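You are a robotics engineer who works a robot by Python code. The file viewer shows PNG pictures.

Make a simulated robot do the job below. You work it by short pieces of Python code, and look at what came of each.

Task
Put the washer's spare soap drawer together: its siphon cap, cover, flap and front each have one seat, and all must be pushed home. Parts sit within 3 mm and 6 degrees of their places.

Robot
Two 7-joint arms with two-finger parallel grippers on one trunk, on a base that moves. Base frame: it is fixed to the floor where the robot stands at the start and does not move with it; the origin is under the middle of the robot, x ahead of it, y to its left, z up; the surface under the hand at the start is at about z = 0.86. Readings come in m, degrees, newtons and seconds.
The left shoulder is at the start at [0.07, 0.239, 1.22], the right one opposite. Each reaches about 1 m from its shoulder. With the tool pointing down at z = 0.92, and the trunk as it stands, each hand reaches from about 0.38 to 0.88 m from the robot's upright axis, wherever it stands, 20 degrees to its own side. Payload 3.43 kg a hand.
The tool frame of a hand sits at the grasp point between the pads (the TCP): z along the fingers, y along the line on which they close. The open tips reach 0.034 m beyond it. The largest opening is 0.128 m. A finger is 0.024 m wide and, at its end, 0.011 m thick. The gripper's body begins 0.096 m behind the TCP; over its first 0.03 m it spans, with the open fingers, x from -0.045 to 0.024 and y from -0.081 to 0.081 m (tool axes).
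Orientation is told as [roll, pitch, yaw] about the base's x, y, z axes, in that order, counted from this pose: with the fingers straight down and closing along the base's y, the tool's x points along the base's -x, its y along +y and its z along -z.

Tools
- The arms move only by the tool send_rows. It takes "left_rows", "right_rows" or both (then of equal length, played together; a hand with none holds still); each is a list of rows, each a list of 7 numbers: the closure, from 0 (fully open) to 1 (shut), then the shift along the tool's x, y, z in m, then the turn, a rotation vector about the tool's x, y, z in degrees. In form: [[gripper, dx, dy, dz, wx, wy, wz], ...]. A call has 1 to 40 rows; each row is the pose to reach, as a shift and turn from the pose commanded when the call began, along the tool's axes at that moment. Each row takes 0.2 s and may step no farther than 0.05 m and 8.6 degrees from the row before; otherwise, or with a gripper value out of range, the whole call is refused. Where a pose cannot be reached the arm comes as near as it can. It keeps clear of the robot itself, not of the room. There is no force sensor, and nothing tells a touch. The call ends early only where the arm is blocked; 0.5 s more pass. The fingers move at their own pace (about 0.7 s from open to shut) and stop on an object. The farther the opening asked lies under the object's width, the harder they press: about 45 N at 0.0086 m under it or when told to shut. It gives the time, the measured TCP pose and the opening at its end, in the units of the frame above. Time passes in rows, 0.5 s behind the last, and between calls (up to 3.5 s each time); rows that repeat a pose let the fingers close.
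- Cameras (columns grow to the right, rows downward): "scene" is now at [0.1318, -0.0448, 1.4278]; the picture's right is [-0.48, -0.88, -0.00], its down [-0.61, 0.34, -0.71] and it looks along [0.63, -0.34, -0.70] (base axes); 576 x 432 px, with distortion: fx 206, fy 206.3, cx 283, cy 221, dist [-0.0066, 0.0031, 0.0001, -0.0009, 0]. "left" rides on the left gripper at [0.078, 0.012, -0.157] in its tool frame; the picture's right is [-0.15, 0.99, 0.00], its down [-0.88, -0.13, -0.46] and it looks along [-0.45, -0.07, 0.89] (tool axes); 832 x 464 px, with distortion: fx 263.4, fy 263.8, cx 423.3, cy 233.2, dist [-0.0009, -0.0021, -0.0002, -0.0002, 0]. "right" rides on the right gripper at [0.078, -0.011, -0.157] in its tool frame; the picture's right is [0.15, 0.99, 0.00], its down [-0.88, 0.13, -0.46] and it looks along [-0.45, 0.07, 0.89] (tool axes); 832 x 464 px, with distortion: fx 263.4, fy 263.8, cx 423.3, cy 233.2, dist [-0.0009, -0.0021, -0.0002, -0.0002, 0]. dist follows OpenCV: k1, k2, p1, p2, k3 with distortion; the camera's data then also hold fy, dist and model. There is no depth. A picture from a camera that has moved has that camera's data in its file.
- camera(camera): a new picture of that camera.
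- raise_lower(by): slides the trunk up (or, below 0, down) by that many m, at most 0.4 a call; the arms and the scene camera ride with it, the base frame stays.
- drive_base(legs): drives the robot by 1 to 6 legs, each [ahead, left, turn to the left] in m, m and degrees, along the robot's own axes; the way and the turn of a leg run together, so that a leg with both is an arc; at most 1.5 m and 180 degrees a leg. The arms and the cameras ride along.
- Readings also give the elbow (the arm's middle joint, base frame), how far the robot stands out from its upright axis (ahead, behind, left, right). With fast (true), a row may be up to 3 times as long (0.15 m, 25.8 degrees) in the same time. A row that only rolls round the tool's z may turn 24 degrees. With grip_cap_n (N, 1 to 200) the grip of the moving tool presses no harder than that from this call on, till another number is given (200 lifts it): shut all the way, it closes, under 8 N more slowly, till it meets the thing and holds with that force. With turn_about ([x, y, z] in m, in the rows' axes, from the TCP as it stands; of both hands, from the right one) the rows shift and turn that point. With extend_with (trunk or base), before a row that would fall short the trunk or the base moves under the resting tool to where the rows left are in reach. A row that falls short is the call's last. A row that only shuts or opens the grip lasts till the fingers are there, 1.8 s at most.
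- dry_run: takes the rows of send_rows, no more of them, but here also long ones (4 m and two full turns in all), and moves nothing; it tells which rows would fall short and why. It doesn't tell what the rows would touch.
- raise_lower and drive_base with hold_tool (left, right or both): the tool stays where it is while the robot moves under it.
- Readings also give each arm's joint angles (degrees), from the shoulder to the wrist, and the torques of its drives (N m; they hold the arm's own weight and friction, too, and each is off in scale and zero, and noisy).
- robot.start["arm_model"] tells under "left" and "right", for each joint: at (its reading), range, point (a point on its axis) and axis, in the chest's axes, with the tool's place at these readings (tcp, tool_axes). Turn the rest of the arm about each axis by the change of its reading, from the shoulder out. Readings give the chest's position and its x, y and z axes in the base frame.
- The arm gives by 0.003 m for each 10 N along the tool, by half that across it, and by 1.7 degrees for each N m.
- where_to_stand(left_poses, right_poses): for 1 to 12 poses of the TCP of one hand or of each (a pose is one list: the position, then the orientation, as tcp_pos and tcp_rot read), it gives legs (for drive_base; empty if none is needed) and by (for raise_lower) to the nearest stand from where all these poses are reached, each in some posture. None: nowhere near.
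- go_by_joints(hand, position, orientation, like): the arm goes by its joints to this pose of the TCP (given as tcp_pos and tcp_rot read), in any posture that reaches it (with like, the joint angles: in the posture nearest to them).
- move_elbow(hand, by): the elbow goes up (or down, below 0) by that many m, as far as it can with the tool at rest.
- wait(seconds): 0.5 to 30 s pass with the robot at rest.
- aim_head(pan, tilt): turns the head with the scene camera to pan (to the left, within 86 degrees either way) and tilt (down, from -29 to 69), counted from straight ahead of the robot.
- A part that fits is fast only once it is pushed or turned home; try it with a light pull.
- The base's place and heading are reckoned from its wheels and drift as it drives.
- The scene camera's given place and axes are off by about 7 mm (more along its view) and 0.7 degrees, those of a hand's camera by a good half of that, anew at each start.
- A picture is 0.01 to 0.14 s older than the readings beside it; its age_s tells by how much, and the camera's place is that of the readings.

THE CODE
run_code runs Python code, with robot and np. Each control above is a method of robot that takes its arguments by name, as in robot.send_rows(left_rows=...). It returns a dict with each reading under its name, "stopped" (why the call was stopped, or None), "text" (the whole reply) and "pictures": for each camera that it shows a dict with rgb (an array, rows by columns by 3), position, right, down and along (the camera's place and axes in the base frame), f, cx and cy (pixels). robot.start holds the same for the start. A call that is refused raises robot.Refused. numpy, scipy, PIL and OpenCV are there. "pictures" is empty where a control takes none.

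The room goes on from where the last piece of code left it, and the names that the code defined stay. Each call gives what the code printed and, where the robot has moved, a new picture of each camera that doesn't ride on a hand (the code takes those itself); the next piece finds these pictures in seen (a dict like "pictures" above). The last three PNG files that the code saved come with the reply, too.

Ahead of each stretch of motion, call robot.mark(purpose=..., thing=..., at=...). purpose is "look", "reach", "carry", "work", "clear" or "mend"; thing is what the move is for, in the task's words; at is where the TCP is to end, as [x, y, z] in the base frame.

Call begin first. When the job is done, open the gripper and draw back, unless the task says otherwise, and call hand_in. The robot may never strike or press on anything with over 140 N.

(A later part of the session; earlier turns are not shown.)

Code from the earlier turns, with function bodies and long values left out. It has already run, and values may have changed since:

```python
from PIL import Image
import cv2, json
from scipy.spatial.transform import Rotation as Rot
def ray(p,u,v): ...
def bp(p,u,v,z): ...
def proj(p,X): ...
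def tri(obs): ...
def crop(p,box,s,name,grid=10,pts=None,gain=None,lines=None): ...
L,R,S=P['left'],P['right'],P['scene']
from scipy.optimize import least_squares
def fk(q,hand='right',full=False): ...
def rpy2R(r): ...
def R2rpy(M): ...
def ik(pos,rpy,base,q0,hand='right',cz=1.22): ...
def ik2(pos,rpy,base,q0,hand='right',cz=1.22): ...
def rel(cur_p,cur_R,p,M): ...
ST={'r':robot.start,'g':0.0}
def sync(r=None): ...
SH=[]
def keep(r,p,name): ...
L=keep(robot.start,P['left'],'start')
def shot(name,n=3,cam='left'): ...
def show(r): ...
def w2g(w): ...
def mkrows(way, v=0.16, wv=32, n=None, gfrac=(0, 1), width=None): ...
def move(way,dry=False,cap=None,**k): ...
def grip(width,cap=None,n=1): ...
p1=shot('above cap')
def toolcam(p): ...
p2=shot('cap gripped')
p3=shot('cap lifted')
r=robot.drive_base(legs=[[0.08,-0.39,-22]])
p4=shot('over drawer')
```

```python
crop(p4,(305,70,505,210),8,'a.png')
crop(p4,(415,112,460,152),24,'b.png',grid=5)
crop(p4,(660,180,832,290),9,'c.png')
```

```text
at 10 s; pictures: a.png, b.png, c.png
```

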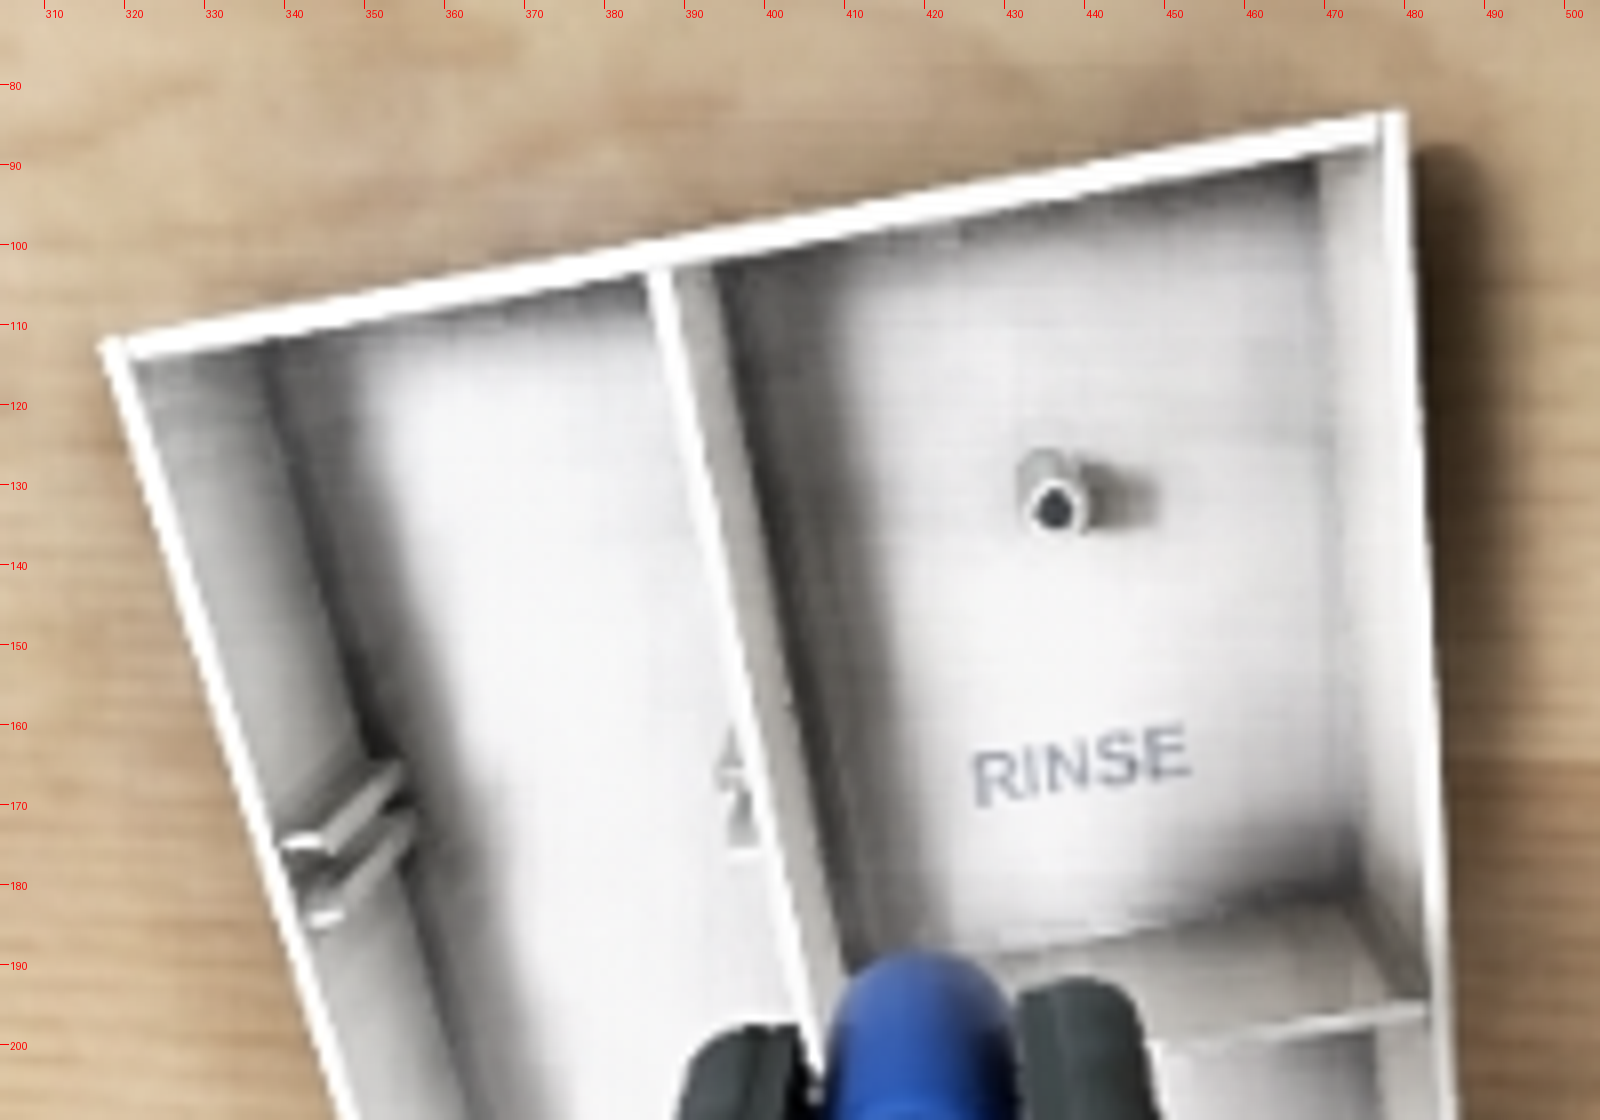

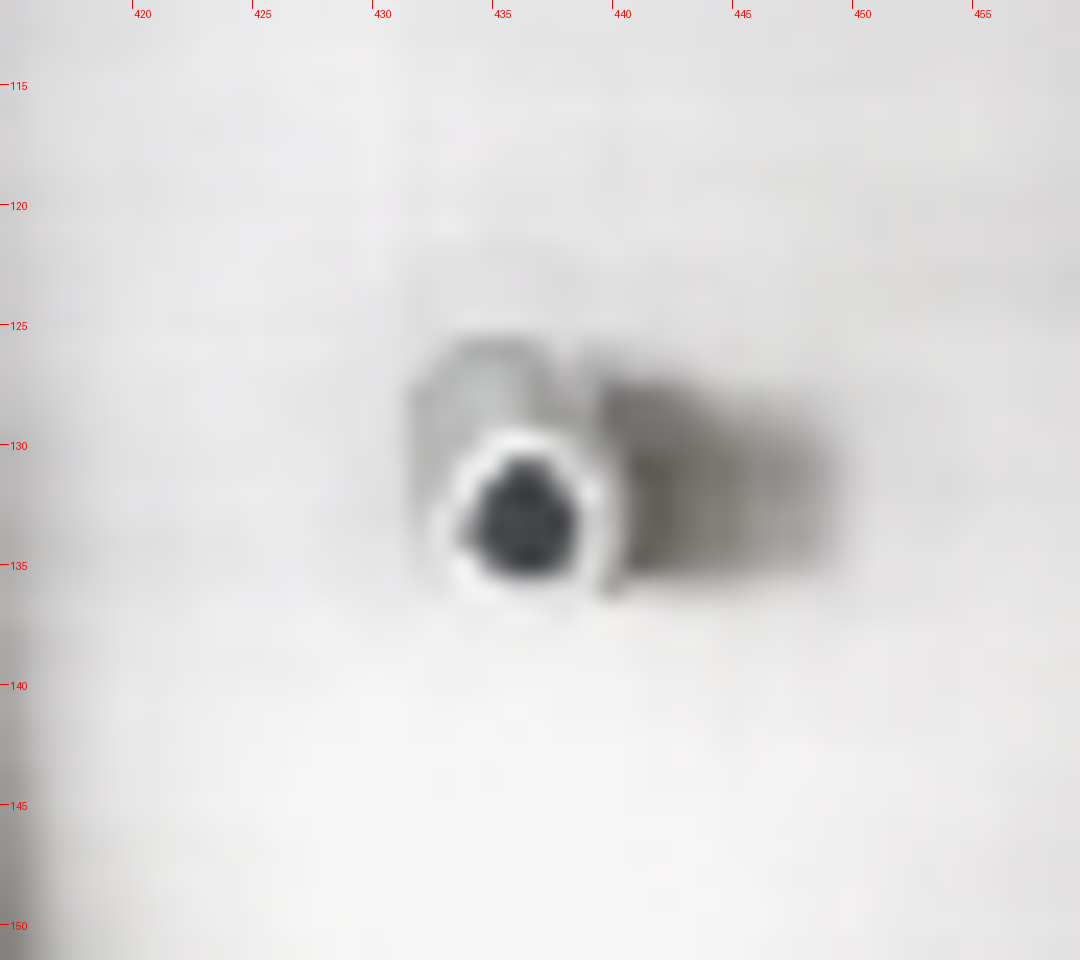

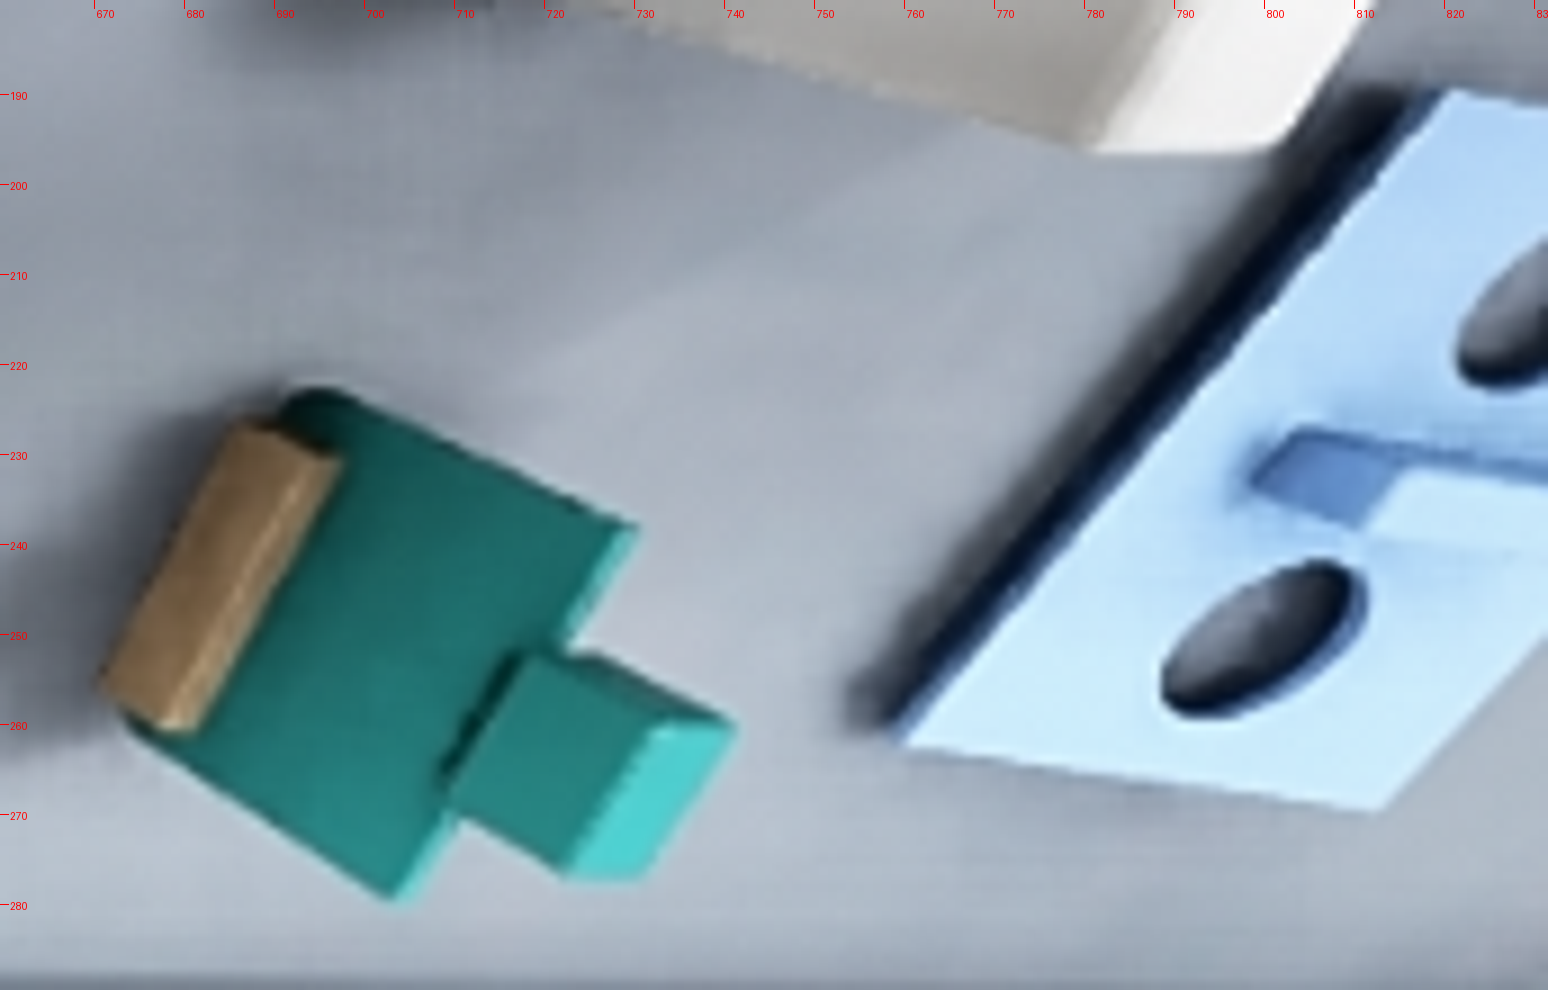

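```python
def camR(p): return np.stack([p['right'],p['down'],p['along']],1)
Mp=np.mean([p['tR'].T@(p['position']-p['tp']) for p in SH],0)
MR=Rot.from_matrix([p['tR'].T@camR(p) for p in SH]).mean().as_matrix()
print(Mp,MR.T)
for p in SH: print(p['name'],np.round((p['tR'].T@(p['position']-p['tp'])-Mp)*1000,1),np.round(np.degrees(Rot.from_matrix(p['tR'].T@camR(p)@MR.T).as_rotvec()),2))
def mk(p,pos,Rm):
    q=dict(p); q['position']=pos; q['right'],q['down'],q['along']=Rm.T; return q
fobs=[([.012,-.0639,.034],(337.6,206.6)),([-.012,-.0639,.034],(345.7,232.8)),([.012,.0639,.034],(501.7,182.8)),([-.012,.0639,.034],(501.8,211.2)),
      ([.012,-.0279,.034],(382,200.5)),([-.012,-.0279,.034],(388.4,226.6)),([.012,.0279,.034],(454.5,189.5)),([.012,-.00995,.034],(404.3,197.3)),([.012,.00995,.034],(431.2,193))]
def f(x):
    c=mk(L,Mp+x[:3]/1000,Rot.from_rotvec(x[3:6],degrees=True).as_matrix()@MR)
    X=np.array([o[0] for o in fobs]); X[:,0]*=(1+x[6])
    return np.r_[(proj(c,X)-[o[1] for o in fobs]).ravel()/0.4,x[:3]/2.5,x[3:6]/.25,x[6]/.1]
s=least_squares(f,np.zeros(7)); print(s.x,np.round(s.fun,1))
CP=Mp+s.x[:3]/1000; CR=Rot.from_rotvec(s.x[3:6],degrees=True).as_matrix()@MR
def tpose(p):
    R2=camR(p)@MR.T; 
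    Rm=Rot.from_matrix([p['tR'],R2]).mean().as_matrix()
    return (p['tp']+p['position']-Rm@Mp)/2,Rm
def cam(p):
    t,Rm=tpose(p); return mk(p,t+Rm@CP,Rm@CR)
TC=mk(L,CP,CR)
c4=cam(p4)
for z in (.888,.892,.896): print('pipe',bp(c4,436.4,133.0,z))
cs=[bp(c4,u,v,.912) for u,v in [(316.7,111.8),(480.3,83),(490.5,273.5)]]; print(cs,np.linalg.norm(cs[1]-cs[0]),np.linalg.norm(cs[2]-cs[1]),np.degrees(np.arctan2(*(cs[2]-cs[1])[1::-1])),np.degrees(np.arctan2(*(cs[1]-cs[0])[1::-1])))
for z in (.012,.015,.018): print('cap top in tool',bp(TC,419.5,219.8,z),np.linalg.norm(bp(TC,405.8,219.8,z)-bp(TC,433.2,219.8,z)))
print('cap',tri([(cam(p1),423,195.2),(cam(p2),419.5,219.8),(cam(L),444.2,208)]))
print('cap bottom edge',tri([(cam(p1),422.8,172.4),(cam(p2),419.5,188.3),(cam(L),442.6,194)]))
crop(p4,(385,175,455,245),16,'a.png',grid=5,gain=(0,200))
```

```text
[ 0.0778  0.0121 -0.1566] [[-0.148   0.989   0.0006]
 [-0.8802 -0.1314 -0.4561]
 [-0.451  -0.068   0.89  ]]
start [-0.1 -0.6 -0.7] [ 0.04 -0.04 -0.06]
above cap [ 0.9  0.8 -1.2] [-0.09  0.08  0.01]
cap gripped [-0.1 -0.2  0.3] [-0.03  0.05  0.02]
cap lifted [-0.4 -0.1  1.5] [-0.04  0.01  0.06]
over drawer [-0.2  0.1  0.1] [ 0.12 -0.1  -0.03]
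[-1.1082  1.7349 -2.5909 -0.1017 -0.0903  0.0654 -0.0371] [-0.7  0.3 -0.2 -0.2  0.1  0.2  0.9 -0.2  0.6 -0.7  0.2  0.5 -1.2  0.8  1.9 -1.  -1.4  0.5 -0.4  0.7 -1.  -0.4 -0.4  0.3 -0.4]
pipe [ 0.5365 -0.5954  0.888 ]
pipe [ 0.536  -0.5955  0.892 ]
pipe [ 0.5355 -0.5955  0.896 ]
[array([ 0.4809, -0.7023,  0.912 ]), array([ 0.5031, -0.5447,  0.912 ]), array([ 0.7209, -0.5742,  0.912 ])] 0.1591778316251743 0.2197298278097627 -7.729573587578553 81.97168652131525
cap top in tool [ 0.0006 -0.0001  0.012 ] 0.019516924608057762
cap top in tool [-0.0007 -0.0004  0.015 ] 0.019858865031724408
cap top in tool [-0.0021 -0.0006  0.018 ] 0.020200805455391047
cap (array([0.6124, 0.0109, 0.9029]), [array([-0.7, -0.1]), array([ 0.2, -0. ]), array([0.3, 0. ])])
cap bottom edge (array([0.6008, 0.0104, 0.8658]), [array([ 0.1, -0. ]), array([ 1.2, -0.1]), array([-0.6,  0.2])])
at 10 s; pictures: a.png
```

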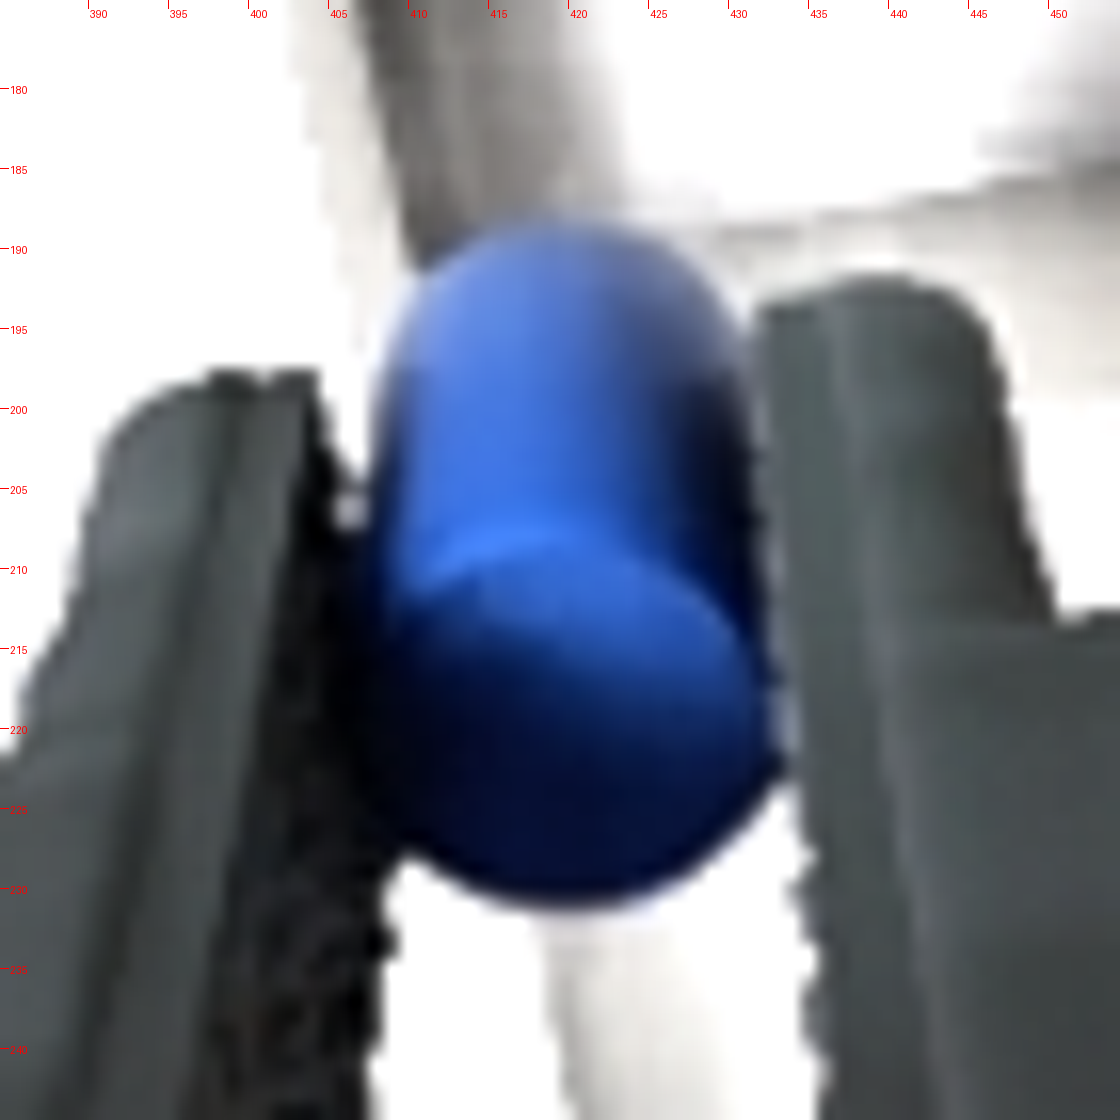

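```python
robot.mark(purpose='carry',thing='siphon cap',at=[0.536,-0.5955,0.912])
move([([0.5364,-0.5955,0.985],[0,0,-8.3])],v=0.10)
p5=shot('cap over pipe'); c5=cam(p5); print(tpose(p5)[0],R2rpy(tpose(p5)[1]))
crop(p5,(385,150,455,240),13,'a.png',grid=5,pts=proj(c5,[[.536,-.5955,.892]]))
crop(p5,(280,100,540,300),6,'b.png')
```

```text
t 11.5 stopped None pos [0.5381, -0.5949, 0.9851] rot [-0.1, 0.0, -8.3] w 0.0199
 q [88.0, 19.9, -87.0, 101.7, -91.6, 92.3, -84.6] tq [27.07, 0.91, 9.85, -0.95, 0.0, -0.04, -0.11] chest [0.0047, -0.4069, 1.2206]
 meas-cmd mm [1.7 0.6 0.1] deg [-0.1   0.01 -0.  ]
[ 0.5373 -0.595   0.9847] [-0.1722  0.0037 -8.2283]
at 12 s; pictures: scene, a.png, b.png
```

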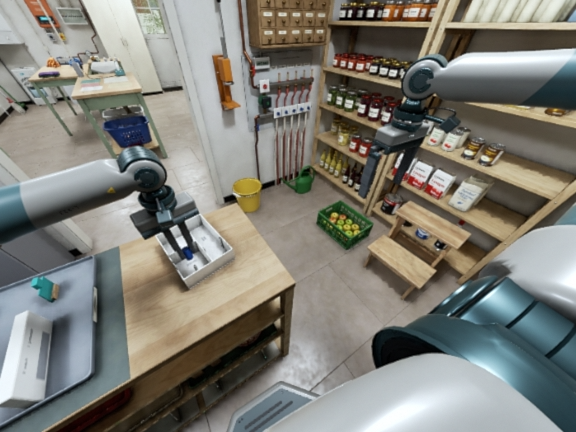

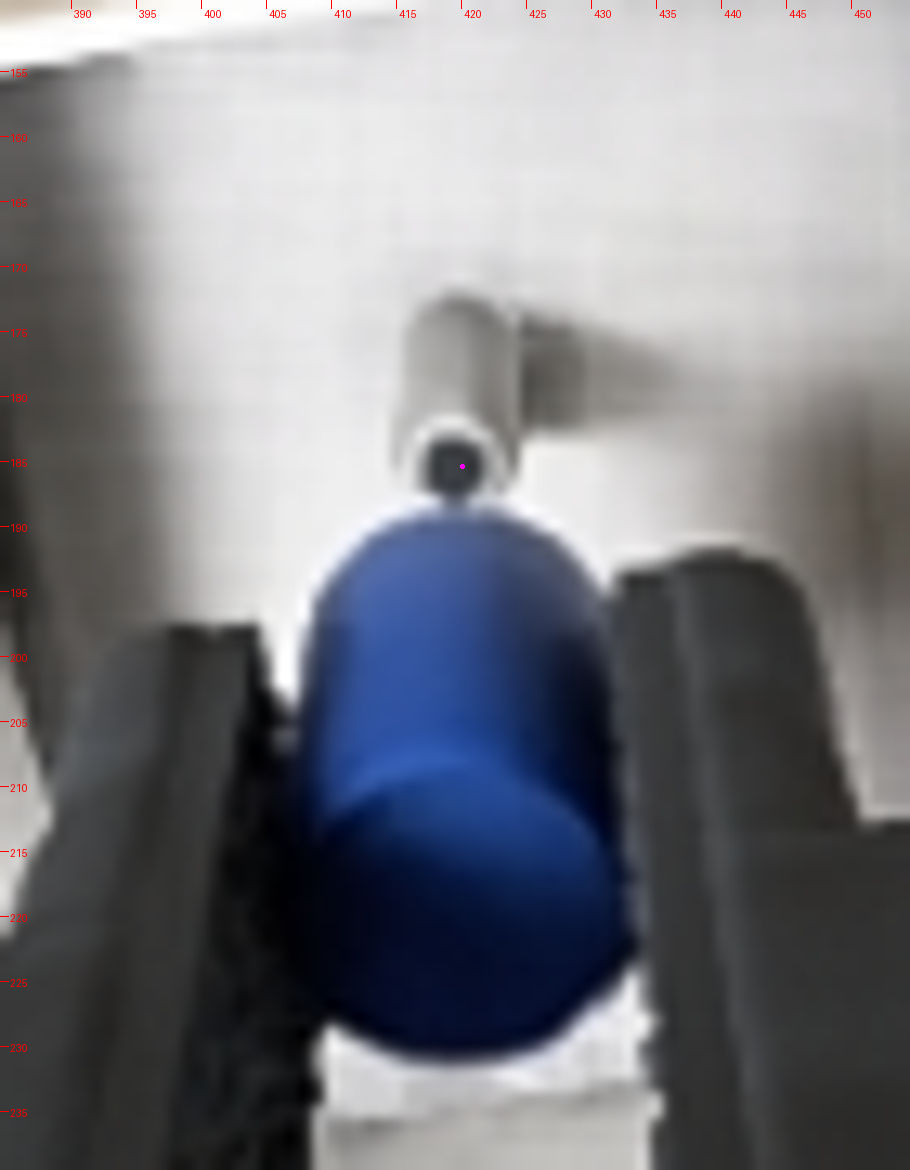

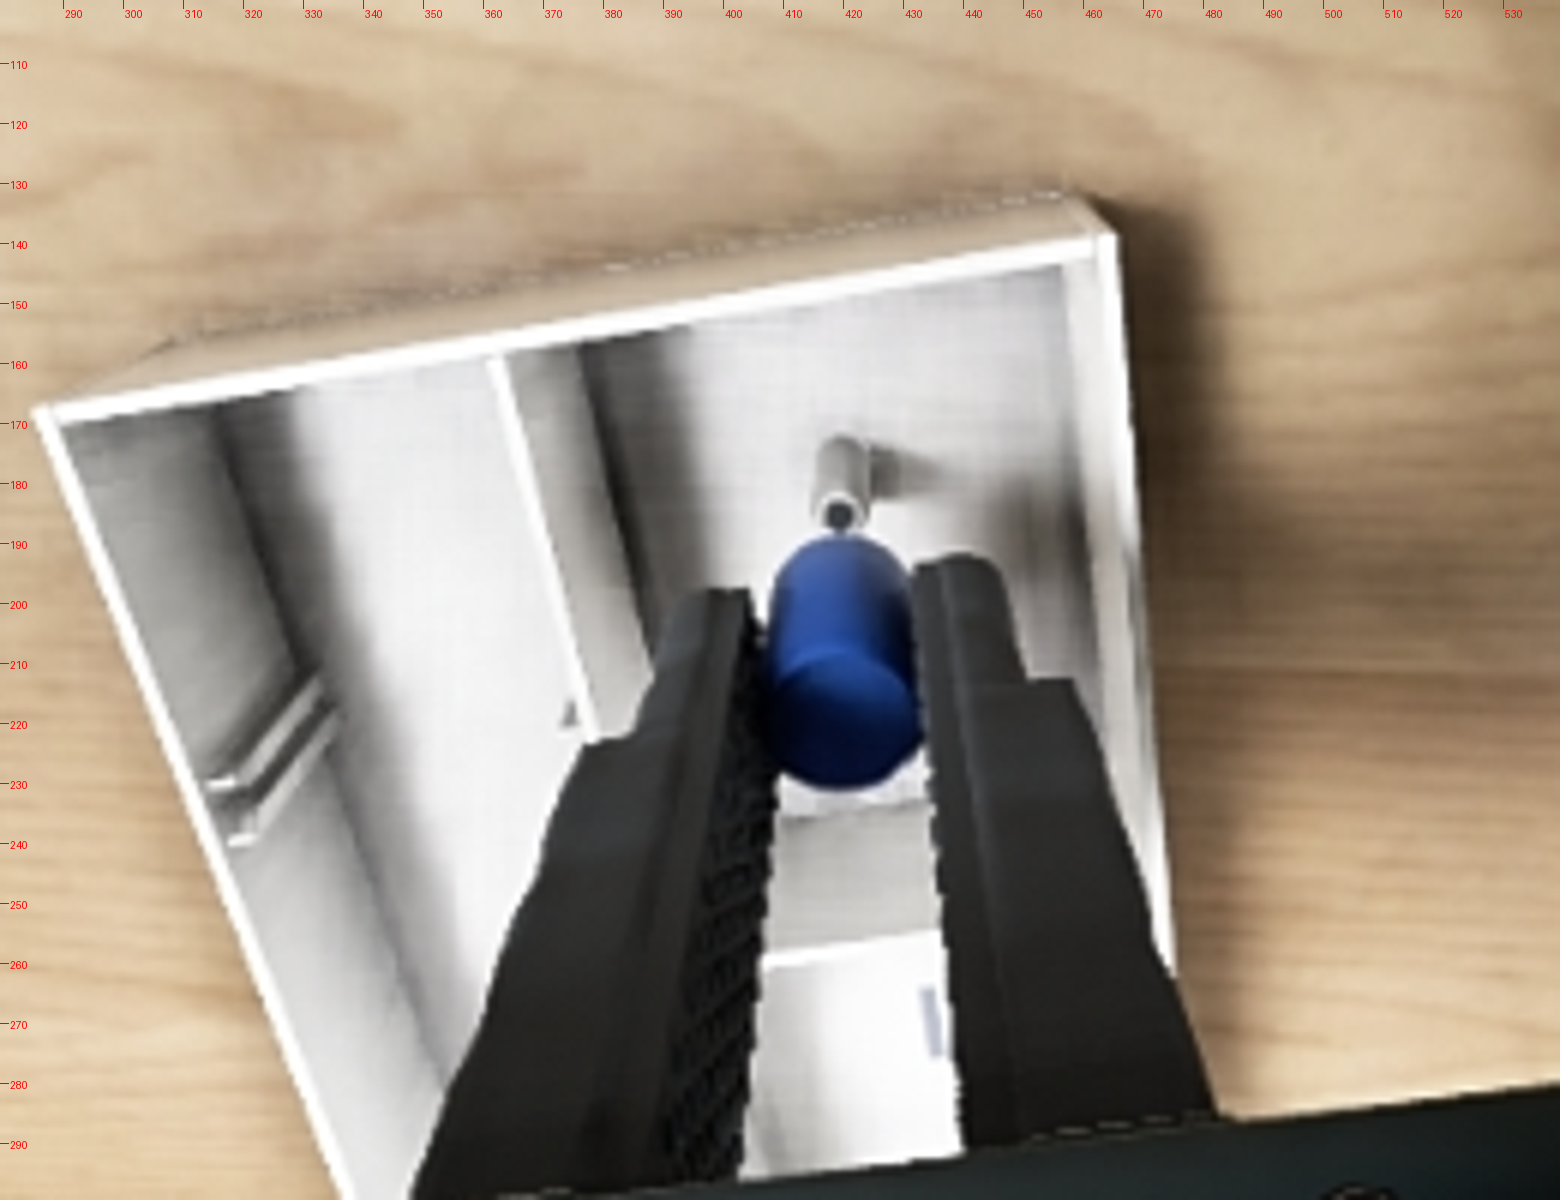

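```python
X,e=tri([(c4,436.4,133.0),(c5,419.4,185.5)]); print(X,e)
t5,R5=tpose(p5); print('pipe in tool',R5.T@(X-t5))
print('foot edge',tri([(c4,435.5,125.4),(c5,419.8,171.7)]))
print('A',tri([(c4,316.7,111.8),(c5,284.5,167.3)]),'B',tri([(c4,480.3,83),(c5,465.5,137.7)]))
print('rail tops',tri([(c4,342.3,174.8),(c5,316.2,229.8)]),tri([(c4,345,184),(c5,319.5,239.5)]))
print('div', tri([(c4,386.7,102.8),(c5,361.8,158.8)]))
```

```text
[ 0.5356 -0.5957  0.8938] [array([-0.3, -0.1]), array([0.3, 0.1])]
pipe in tool [ 0.0016 -0.0007  0.0909]
foot edge (array([ 0.5313, -0.5942,  0.8586]), [array([-0.4, -0.2]), array([0.5, 0.2])])
A (array([ 0.4806, -0.7026,  0.9116]), [array([-0.3, -0.2]), array([0.4, 0.2])]) B (array([ 0.503 , -0.5443,  0.9082]), [array([-0.4, -0.1]), array([0.5, 0.1])])
rail tops (array([ 0.5452, -0.7064,  0.9084]), [array([-0.4, -0.2]), array([0.4, 0.2])]) (array([ 0.5552, -0.7069,  0.9108]), [array([-0.3, -0.2]), array([0.4, 0.1])])
div (array([ 0.4932, -0.6342,  0.9133]), [array([-0.3, -0.2]), array([0.3, 0.2])])
at 12 s; pictures: none, as the robot has not moved
```

```python
tgt=ST['p']+R5@np.array([0.0012,-0.0005,0]); 
move([([tgt[0],tgt[1],0.955],[0,0,-8.3]),([tgt[0],tgt[1],0.922],[0,0,-8.3])],v=0.05)
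p6=shot('cap on pipe'); crop(p6,(360,150,480,250),10,'a.png',grid=5)
```

```text
t 13.5 stopped None pos [0.5351, -0.5953, 0.9239] rot [-0.1, 0.0, -8.3] w 0.0199
 q [83.1, 19.6, -90.1, 101.1, -97.1, 88.6, -84.7] tq [26.36, 2.38, 9.63, 0.74, -0.11, -0.11, -0.15] chest [0.0047, -0.4069, 1.2206]
 meas-cmd mm [-0.   0.5  1.9] deg [-0.1   0.01 -0.  ]
at 14 s; pictures: scene, a.png
```

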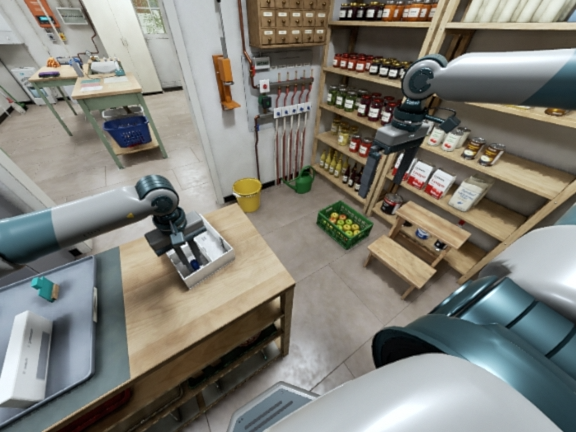

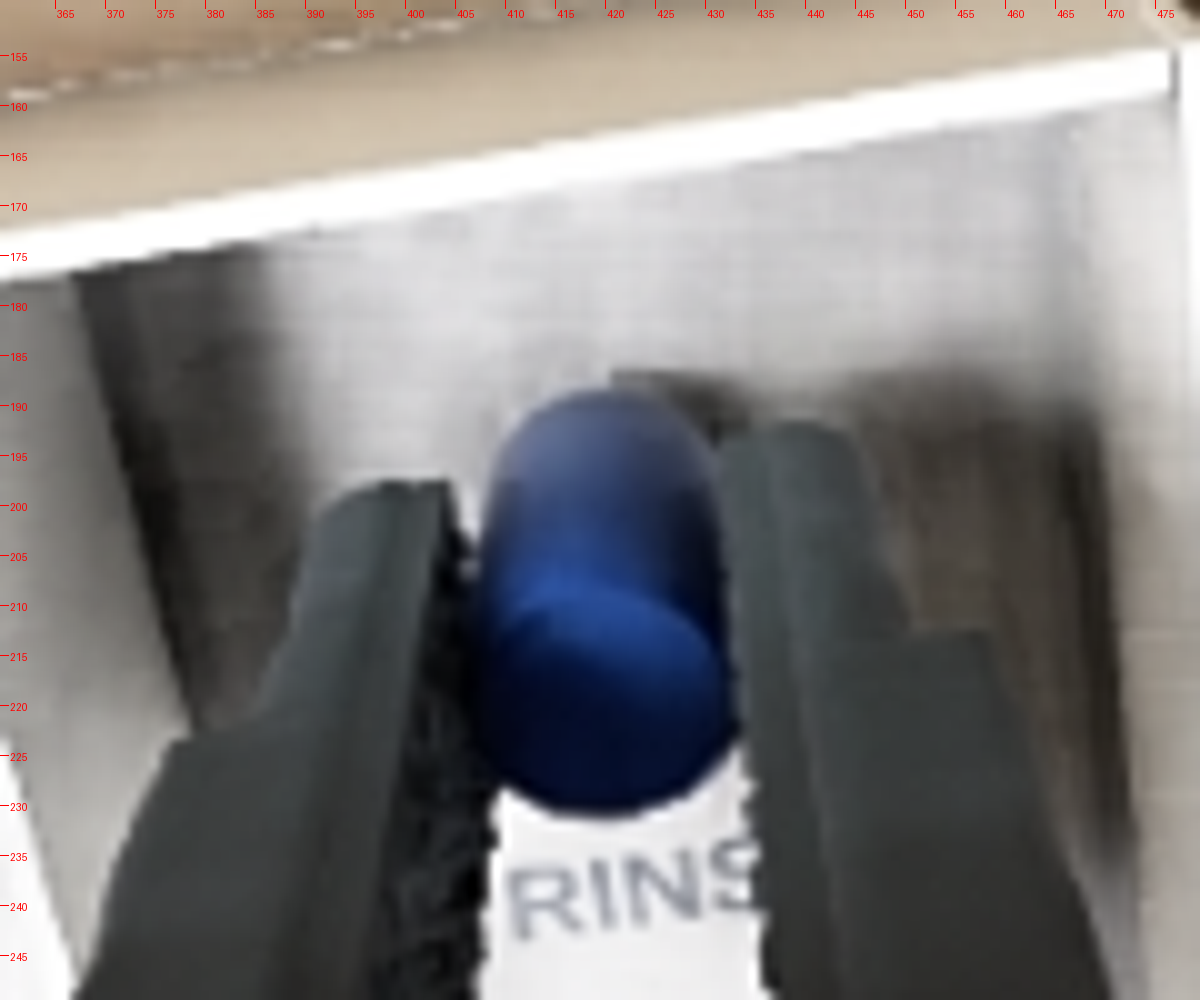

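```python
robot.mark(purpose='work',thing='siphon cap',at=[0.535,-0.5955,0.909])
move([([tgt[0],tgt[1],0.904],[0,0,-8.3])],v=0.02)
p7=shot('cap pushed'); print(tpose(p7)[0]); crop(p7,(360,150,480,250),10,'a.png',grid=5)
```

```text
t 14.9 stopped None pos [0.5353, -0.595, 0.9134] rot [0.1, -0.1, -8.3] w 0.0199
 q [82.2, 19.3, -90.7, 100.4, -98.0, 88.0, -85.1] tq [18.28, 0.35, 4.31, -0.84, -0.14, -0.88, -0.08] chest [0.0026, -0.4065, 1.2204]
 meas-cmd mm [0.2 0.8 9.4] deg [ 0.08 -0.11  0.  ]
[ 0.5351 -0.5958  0.9134]
at 15 s; pictures: scene, a.png
```

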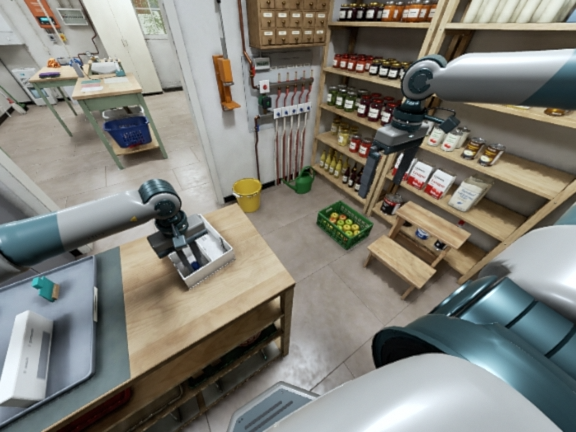

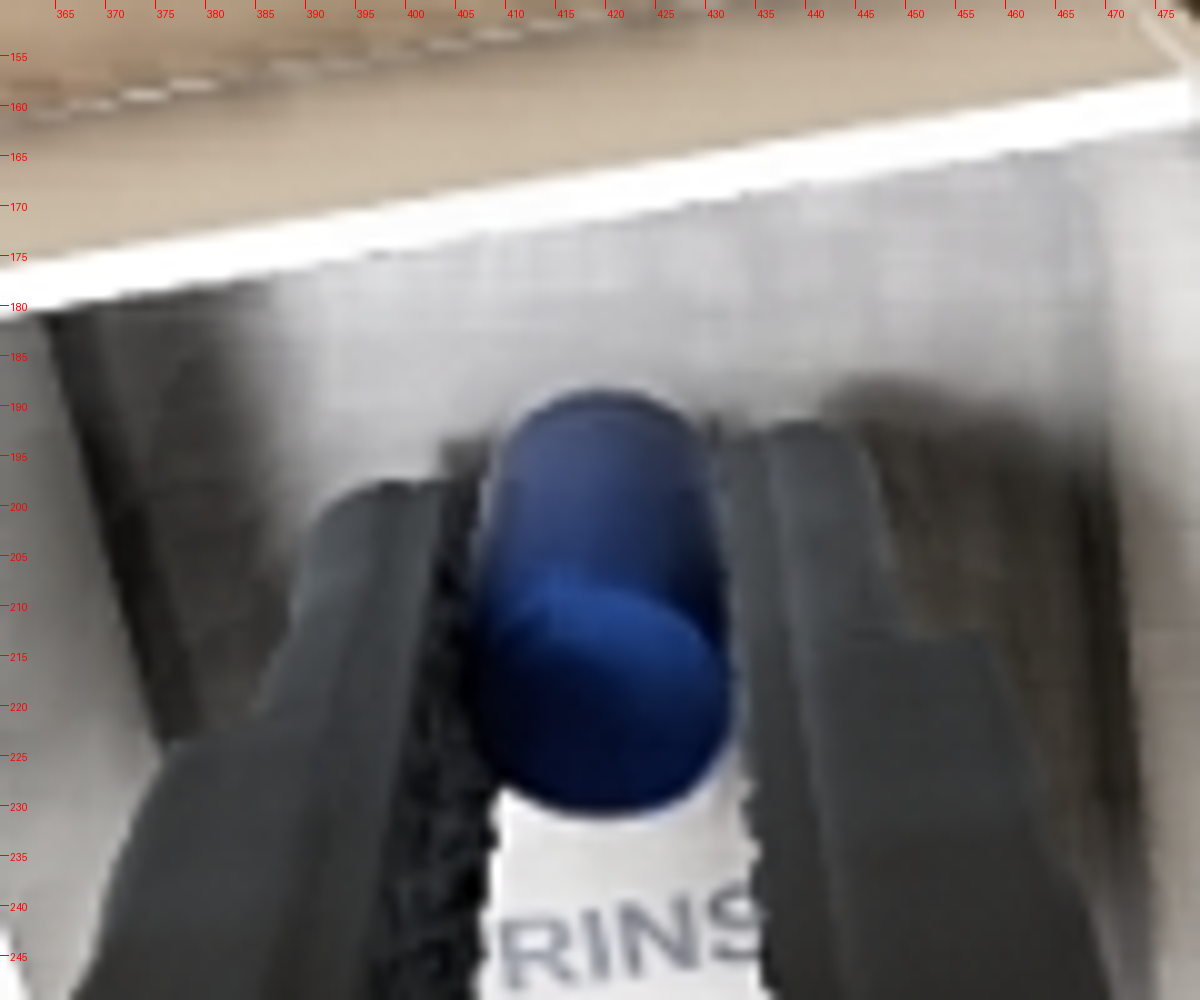

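```python
move([([tgt[0],tgt[1],0.898],[0,0,-8.3])],v=0.02)
p8=shot('cap pushed2'); print(tpose(p8)[0]); crop(p8,(360,150,480,250),10,'a.png',grid=5)
def shift(pa,pb,box):
    a=cv2.cvtColor(pa['rgb'],cv2.COLOR_RGB2GRAY).astype(np.float32); b=cv2.cvtColor(pb['rgb'],cv2.COLOR_RGB2GRAY).astype(np.float32)
    pt=np.array([[[(box[0]+box[2])/2,(box[1]+box[3])/2]]],np.float32)
    q,st,er=cv2.calcOpticalFlowPyrLK(a.astype(np.uint8),b.astype(np.uint8),pt,None,winSize=(box[2]-box[0],box[3]-box[1]),maxLevel=2)
    return (q-pt)[0,0]
for pa,pb in [(p6,p7),(p7,p8)]:
    print(shift(pa,pb,(470,145,495,170)),shift(pa,pb,(230,185,260,215)),shift(pa,pb,(410,183,430,200)))
Image.fromarray(p8['rgb']).resize((1664,928),Image.BICUBIC).save('b.png')
```

```text
t 15.5 stopped None pos [0.5353, -0.5951, 0.9133] rot [0.0, -0.2, -8.3] w 0.0199
 q [82.2, 19.3, -90.6, 100.1, -98.1, 88.0, -85.3] tq [12.67, 1.44, 0.72, -1.76, -0.59, -1.3, -0.14] chest [0.0022, -0.4062, 1.2205]
 meas-cmd mm [ 0.2  0.7 15.3] deg [-0.03 -0.2  -0.  ]
[ 0.5351 -0.5959  0.9133]
[2.9161 2.9294] [-10.286   5.245] [-6.7582  1.6964]
[0.0761 0.0199] [0.0171 0.0327] [0.179  0.0302]
at 16 s; pictures: scene, a.png, b.png
```

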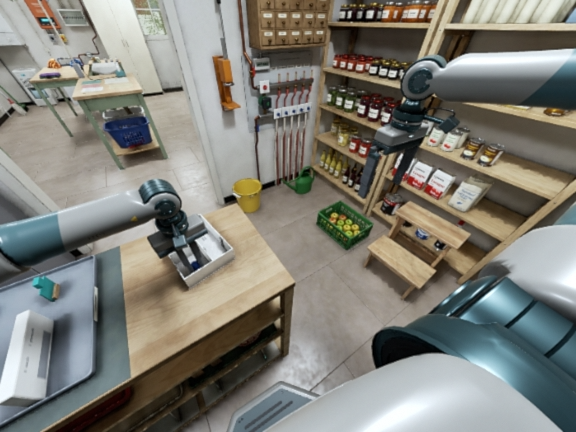

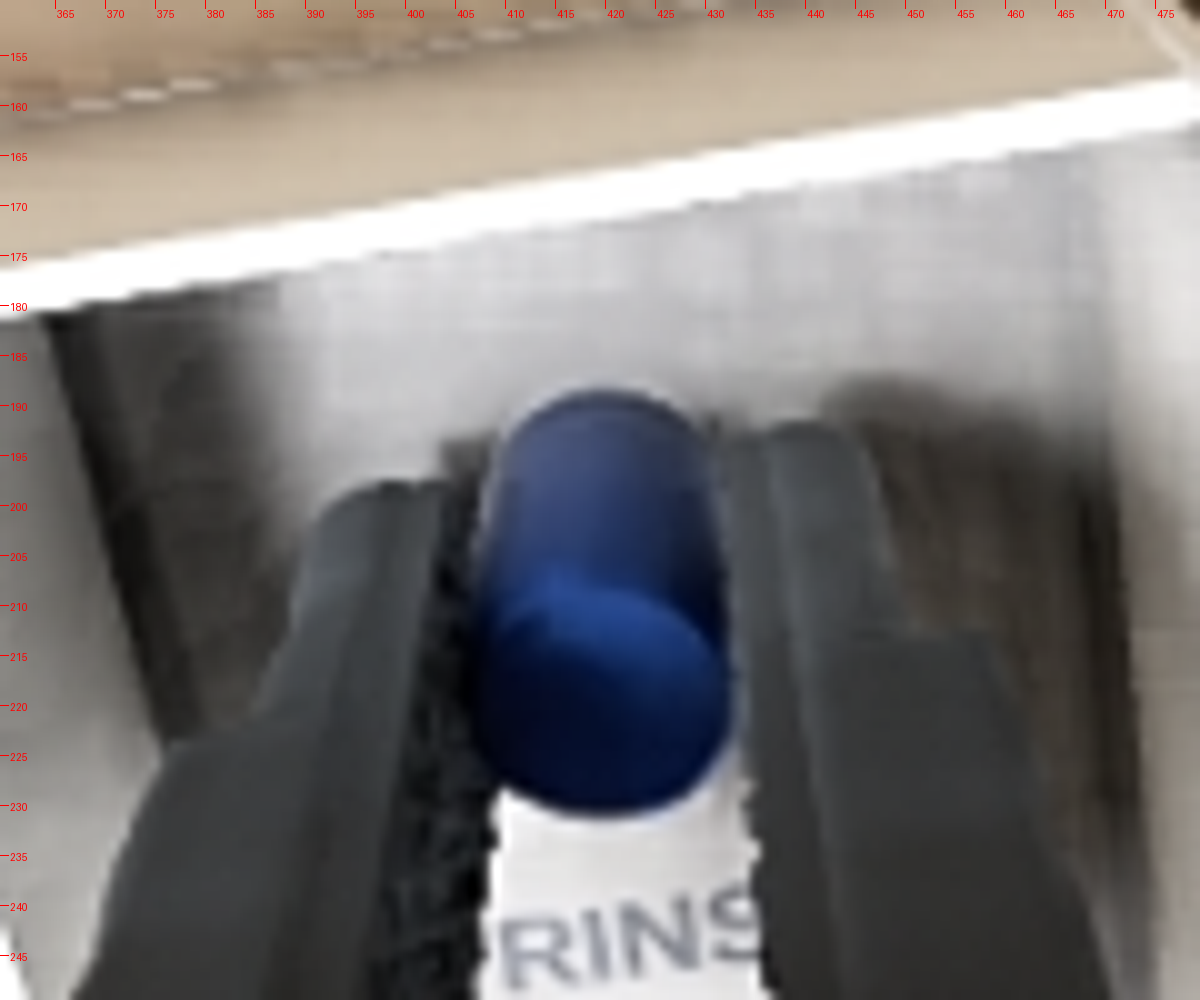

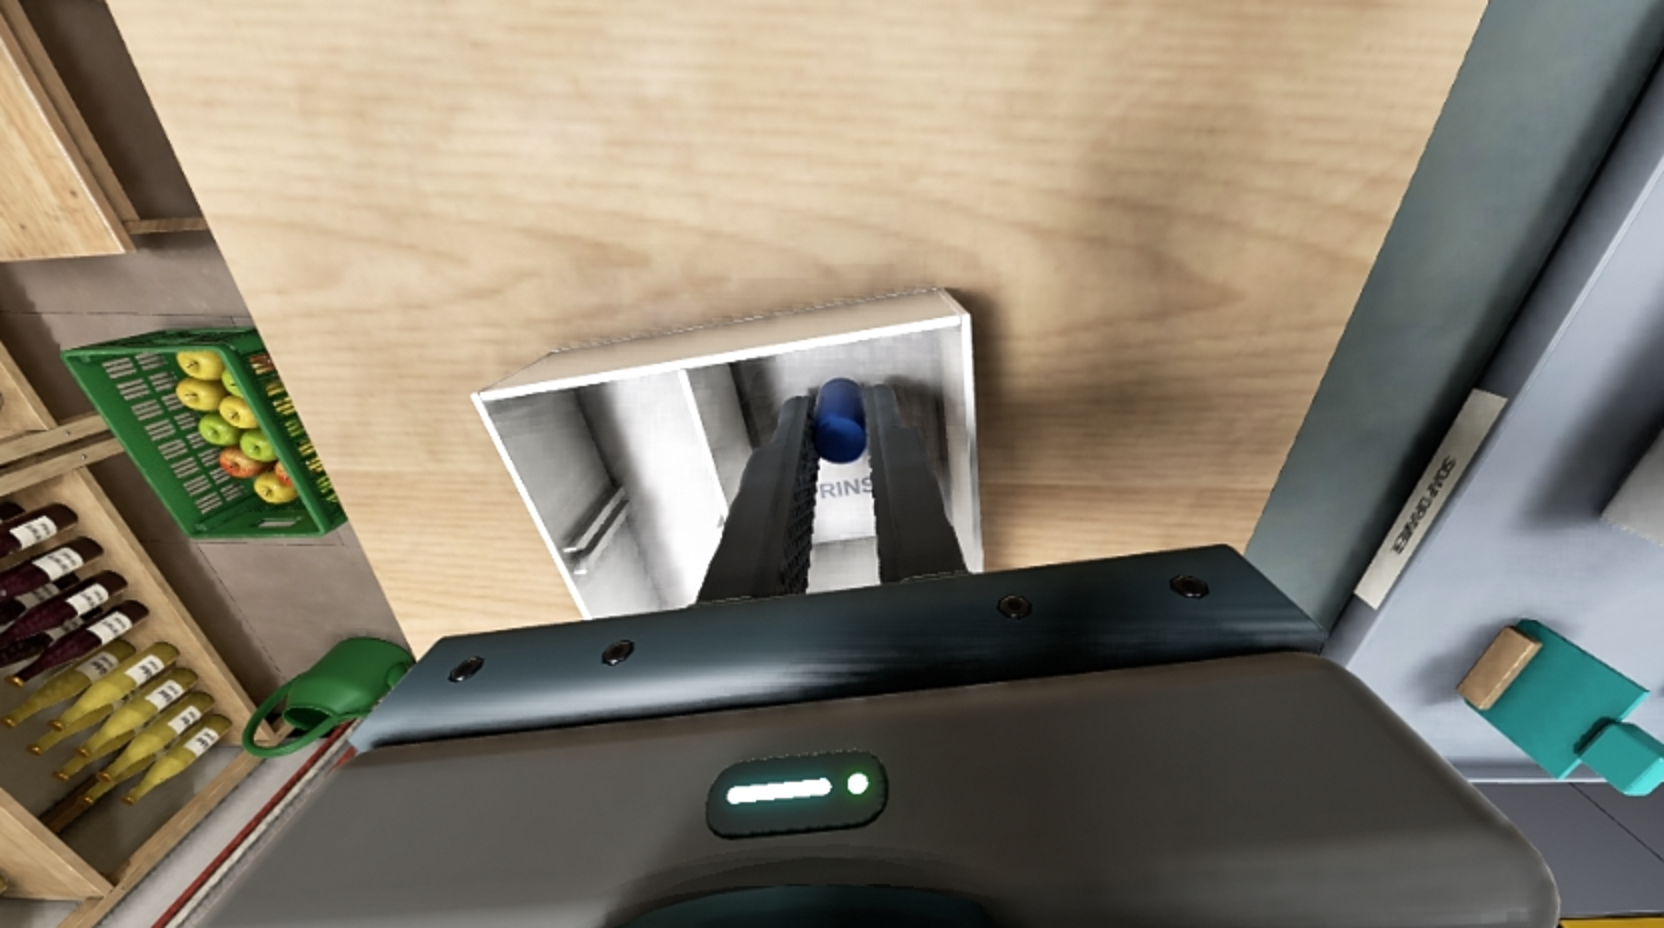

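```python
move([([tgt[0],tgt[1],0.9165],[0,0,-8.3])],v=0.03)
p9=shot('cap pull'); print(tpose(p9)[0]); 
def flow(pa,pb,pts,win=21):
    a=cv2.cvtColor(pa['rgb'],cv2.COLOR_RGB2GRAY); b=cv2.cvtColor(pb['rgb'],cv2.COLOR_RGB2GRAY)
    pt=np.array(pts,np.float32).reshape(-1,1,2)
    q,st,er=cv2.calcOpticalFlowPyrLK(a,b,pt,None,winSize=(win,win),maxLevel=2)
    return np.round((q-pt)[:,0],2)
print(flow(p8,p9,[(483,157),(238,198),(341,185),(288,280),(420,190),(740,197),(682,300)]))
crop(p9,(360,150,480,250),10,'a.png',grid=5)
```

```text
t 16.8 stopped None pos [0.5355, -0.5955, 0.9159] rot [0.0, 0.3, -8.3] w 0.0199
 q [82.5, 19.5, -90.3, 100.6, -97.3, 88.4, -85.1] tq [29.02, 0.85, 10.95, 0.25, -0.19, -0.03, -0.06] chest [0.0059, -0.4087, 1.2211]
 meas-cmd mm [ 0.4  0.3 -0.6] deg [ 0.04  0.3  -0.  ]
[ 0.5358 -0.5957  0.9157]
[[-0.23  0.1 ]
 [-0.03 -0.1 ]
 [-0.18  0.05]
 [-0.02 -0.19]
 [ 0.1   0.12]
 [-4.3  -1.29]
 [-2.1  -1.56]]
at 17 s; pictures: scene, a.png
```

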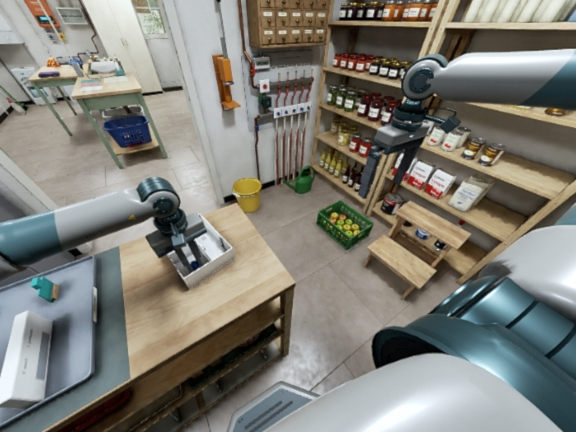

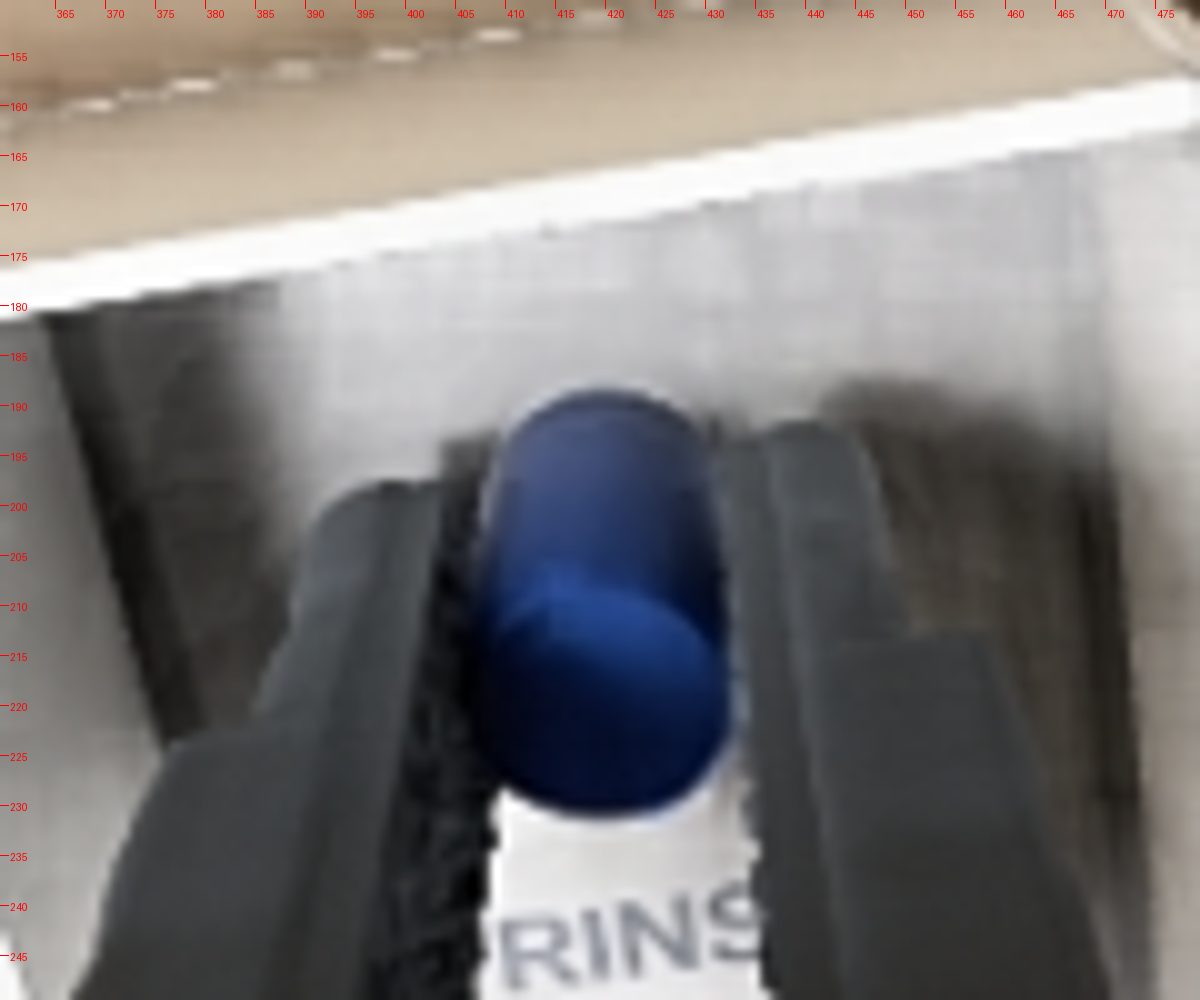

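```python
for z in (.866,.872,.878):
    cs=[bp(c4,u,v,z) for u,v in [(820,189.5),(759.5,262),(813,269.5)]]; print(cs,np.linalg.norm(cs[1]-cs[0]),np.linalg.norm(cs[2]-cs[1]),np.degrees(np.arctan2(*(cs[1]-cs[0])[1::-1])),(cs[0]+cs[2])/2)
print(tri([(cam(p3),319,256.5),(cam(L),383.5,274),(cam(p1),303.5,283)]))
print(tri([(cam(p3),319,256.5),(c4,820,189.5)]))
crop(p3,(280,245,370,315),14,'a.png',grid=5)
```

```text
[array([ 0.7509, -0.1312,  0.866 ]), array([ 0.8544, -0.1791,  0.866 ]), array([ 0.895 , -0.0937,  0.866 ])] 0.11405286568749345 0.09453553964732554 -24.797161335265898 [ 0.8229 -0.1125  0.866 ]
[array([ 0.7463, -0.1398,  0.872 ]), array([ 0.8479, -0.1867,  0.872 ]), array([ 0.8878, -0.1029,  0.872 ])] 0.11197109369850415 0.09281001142657028 -24.797161335265937 [ 0.817  -0.1214  0.872 ]
[array([ 0.7417, -0.1483,  0.878 ]), array([ 0.8414, -0.1944,  0.878 ]), array([ 0.8805, -0.1122,  0.878 ])] 0.10988932170951497 0.0910844832058149 -24.797161335265873 [ 0.8111 -0.1302  0.878 ]
(array([ 0.7545, -0.1278,  0.8668]), [array([-1.4,  0.1]), array([0.7, 0.3]), array([ 0.7, -0.8])])
(array([ 0.7546, -0.1266,  0.8635]), [array([ 0.2, -1. ]), array([0.4, 1.1])])
at 17 s; pictures: a.png
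```

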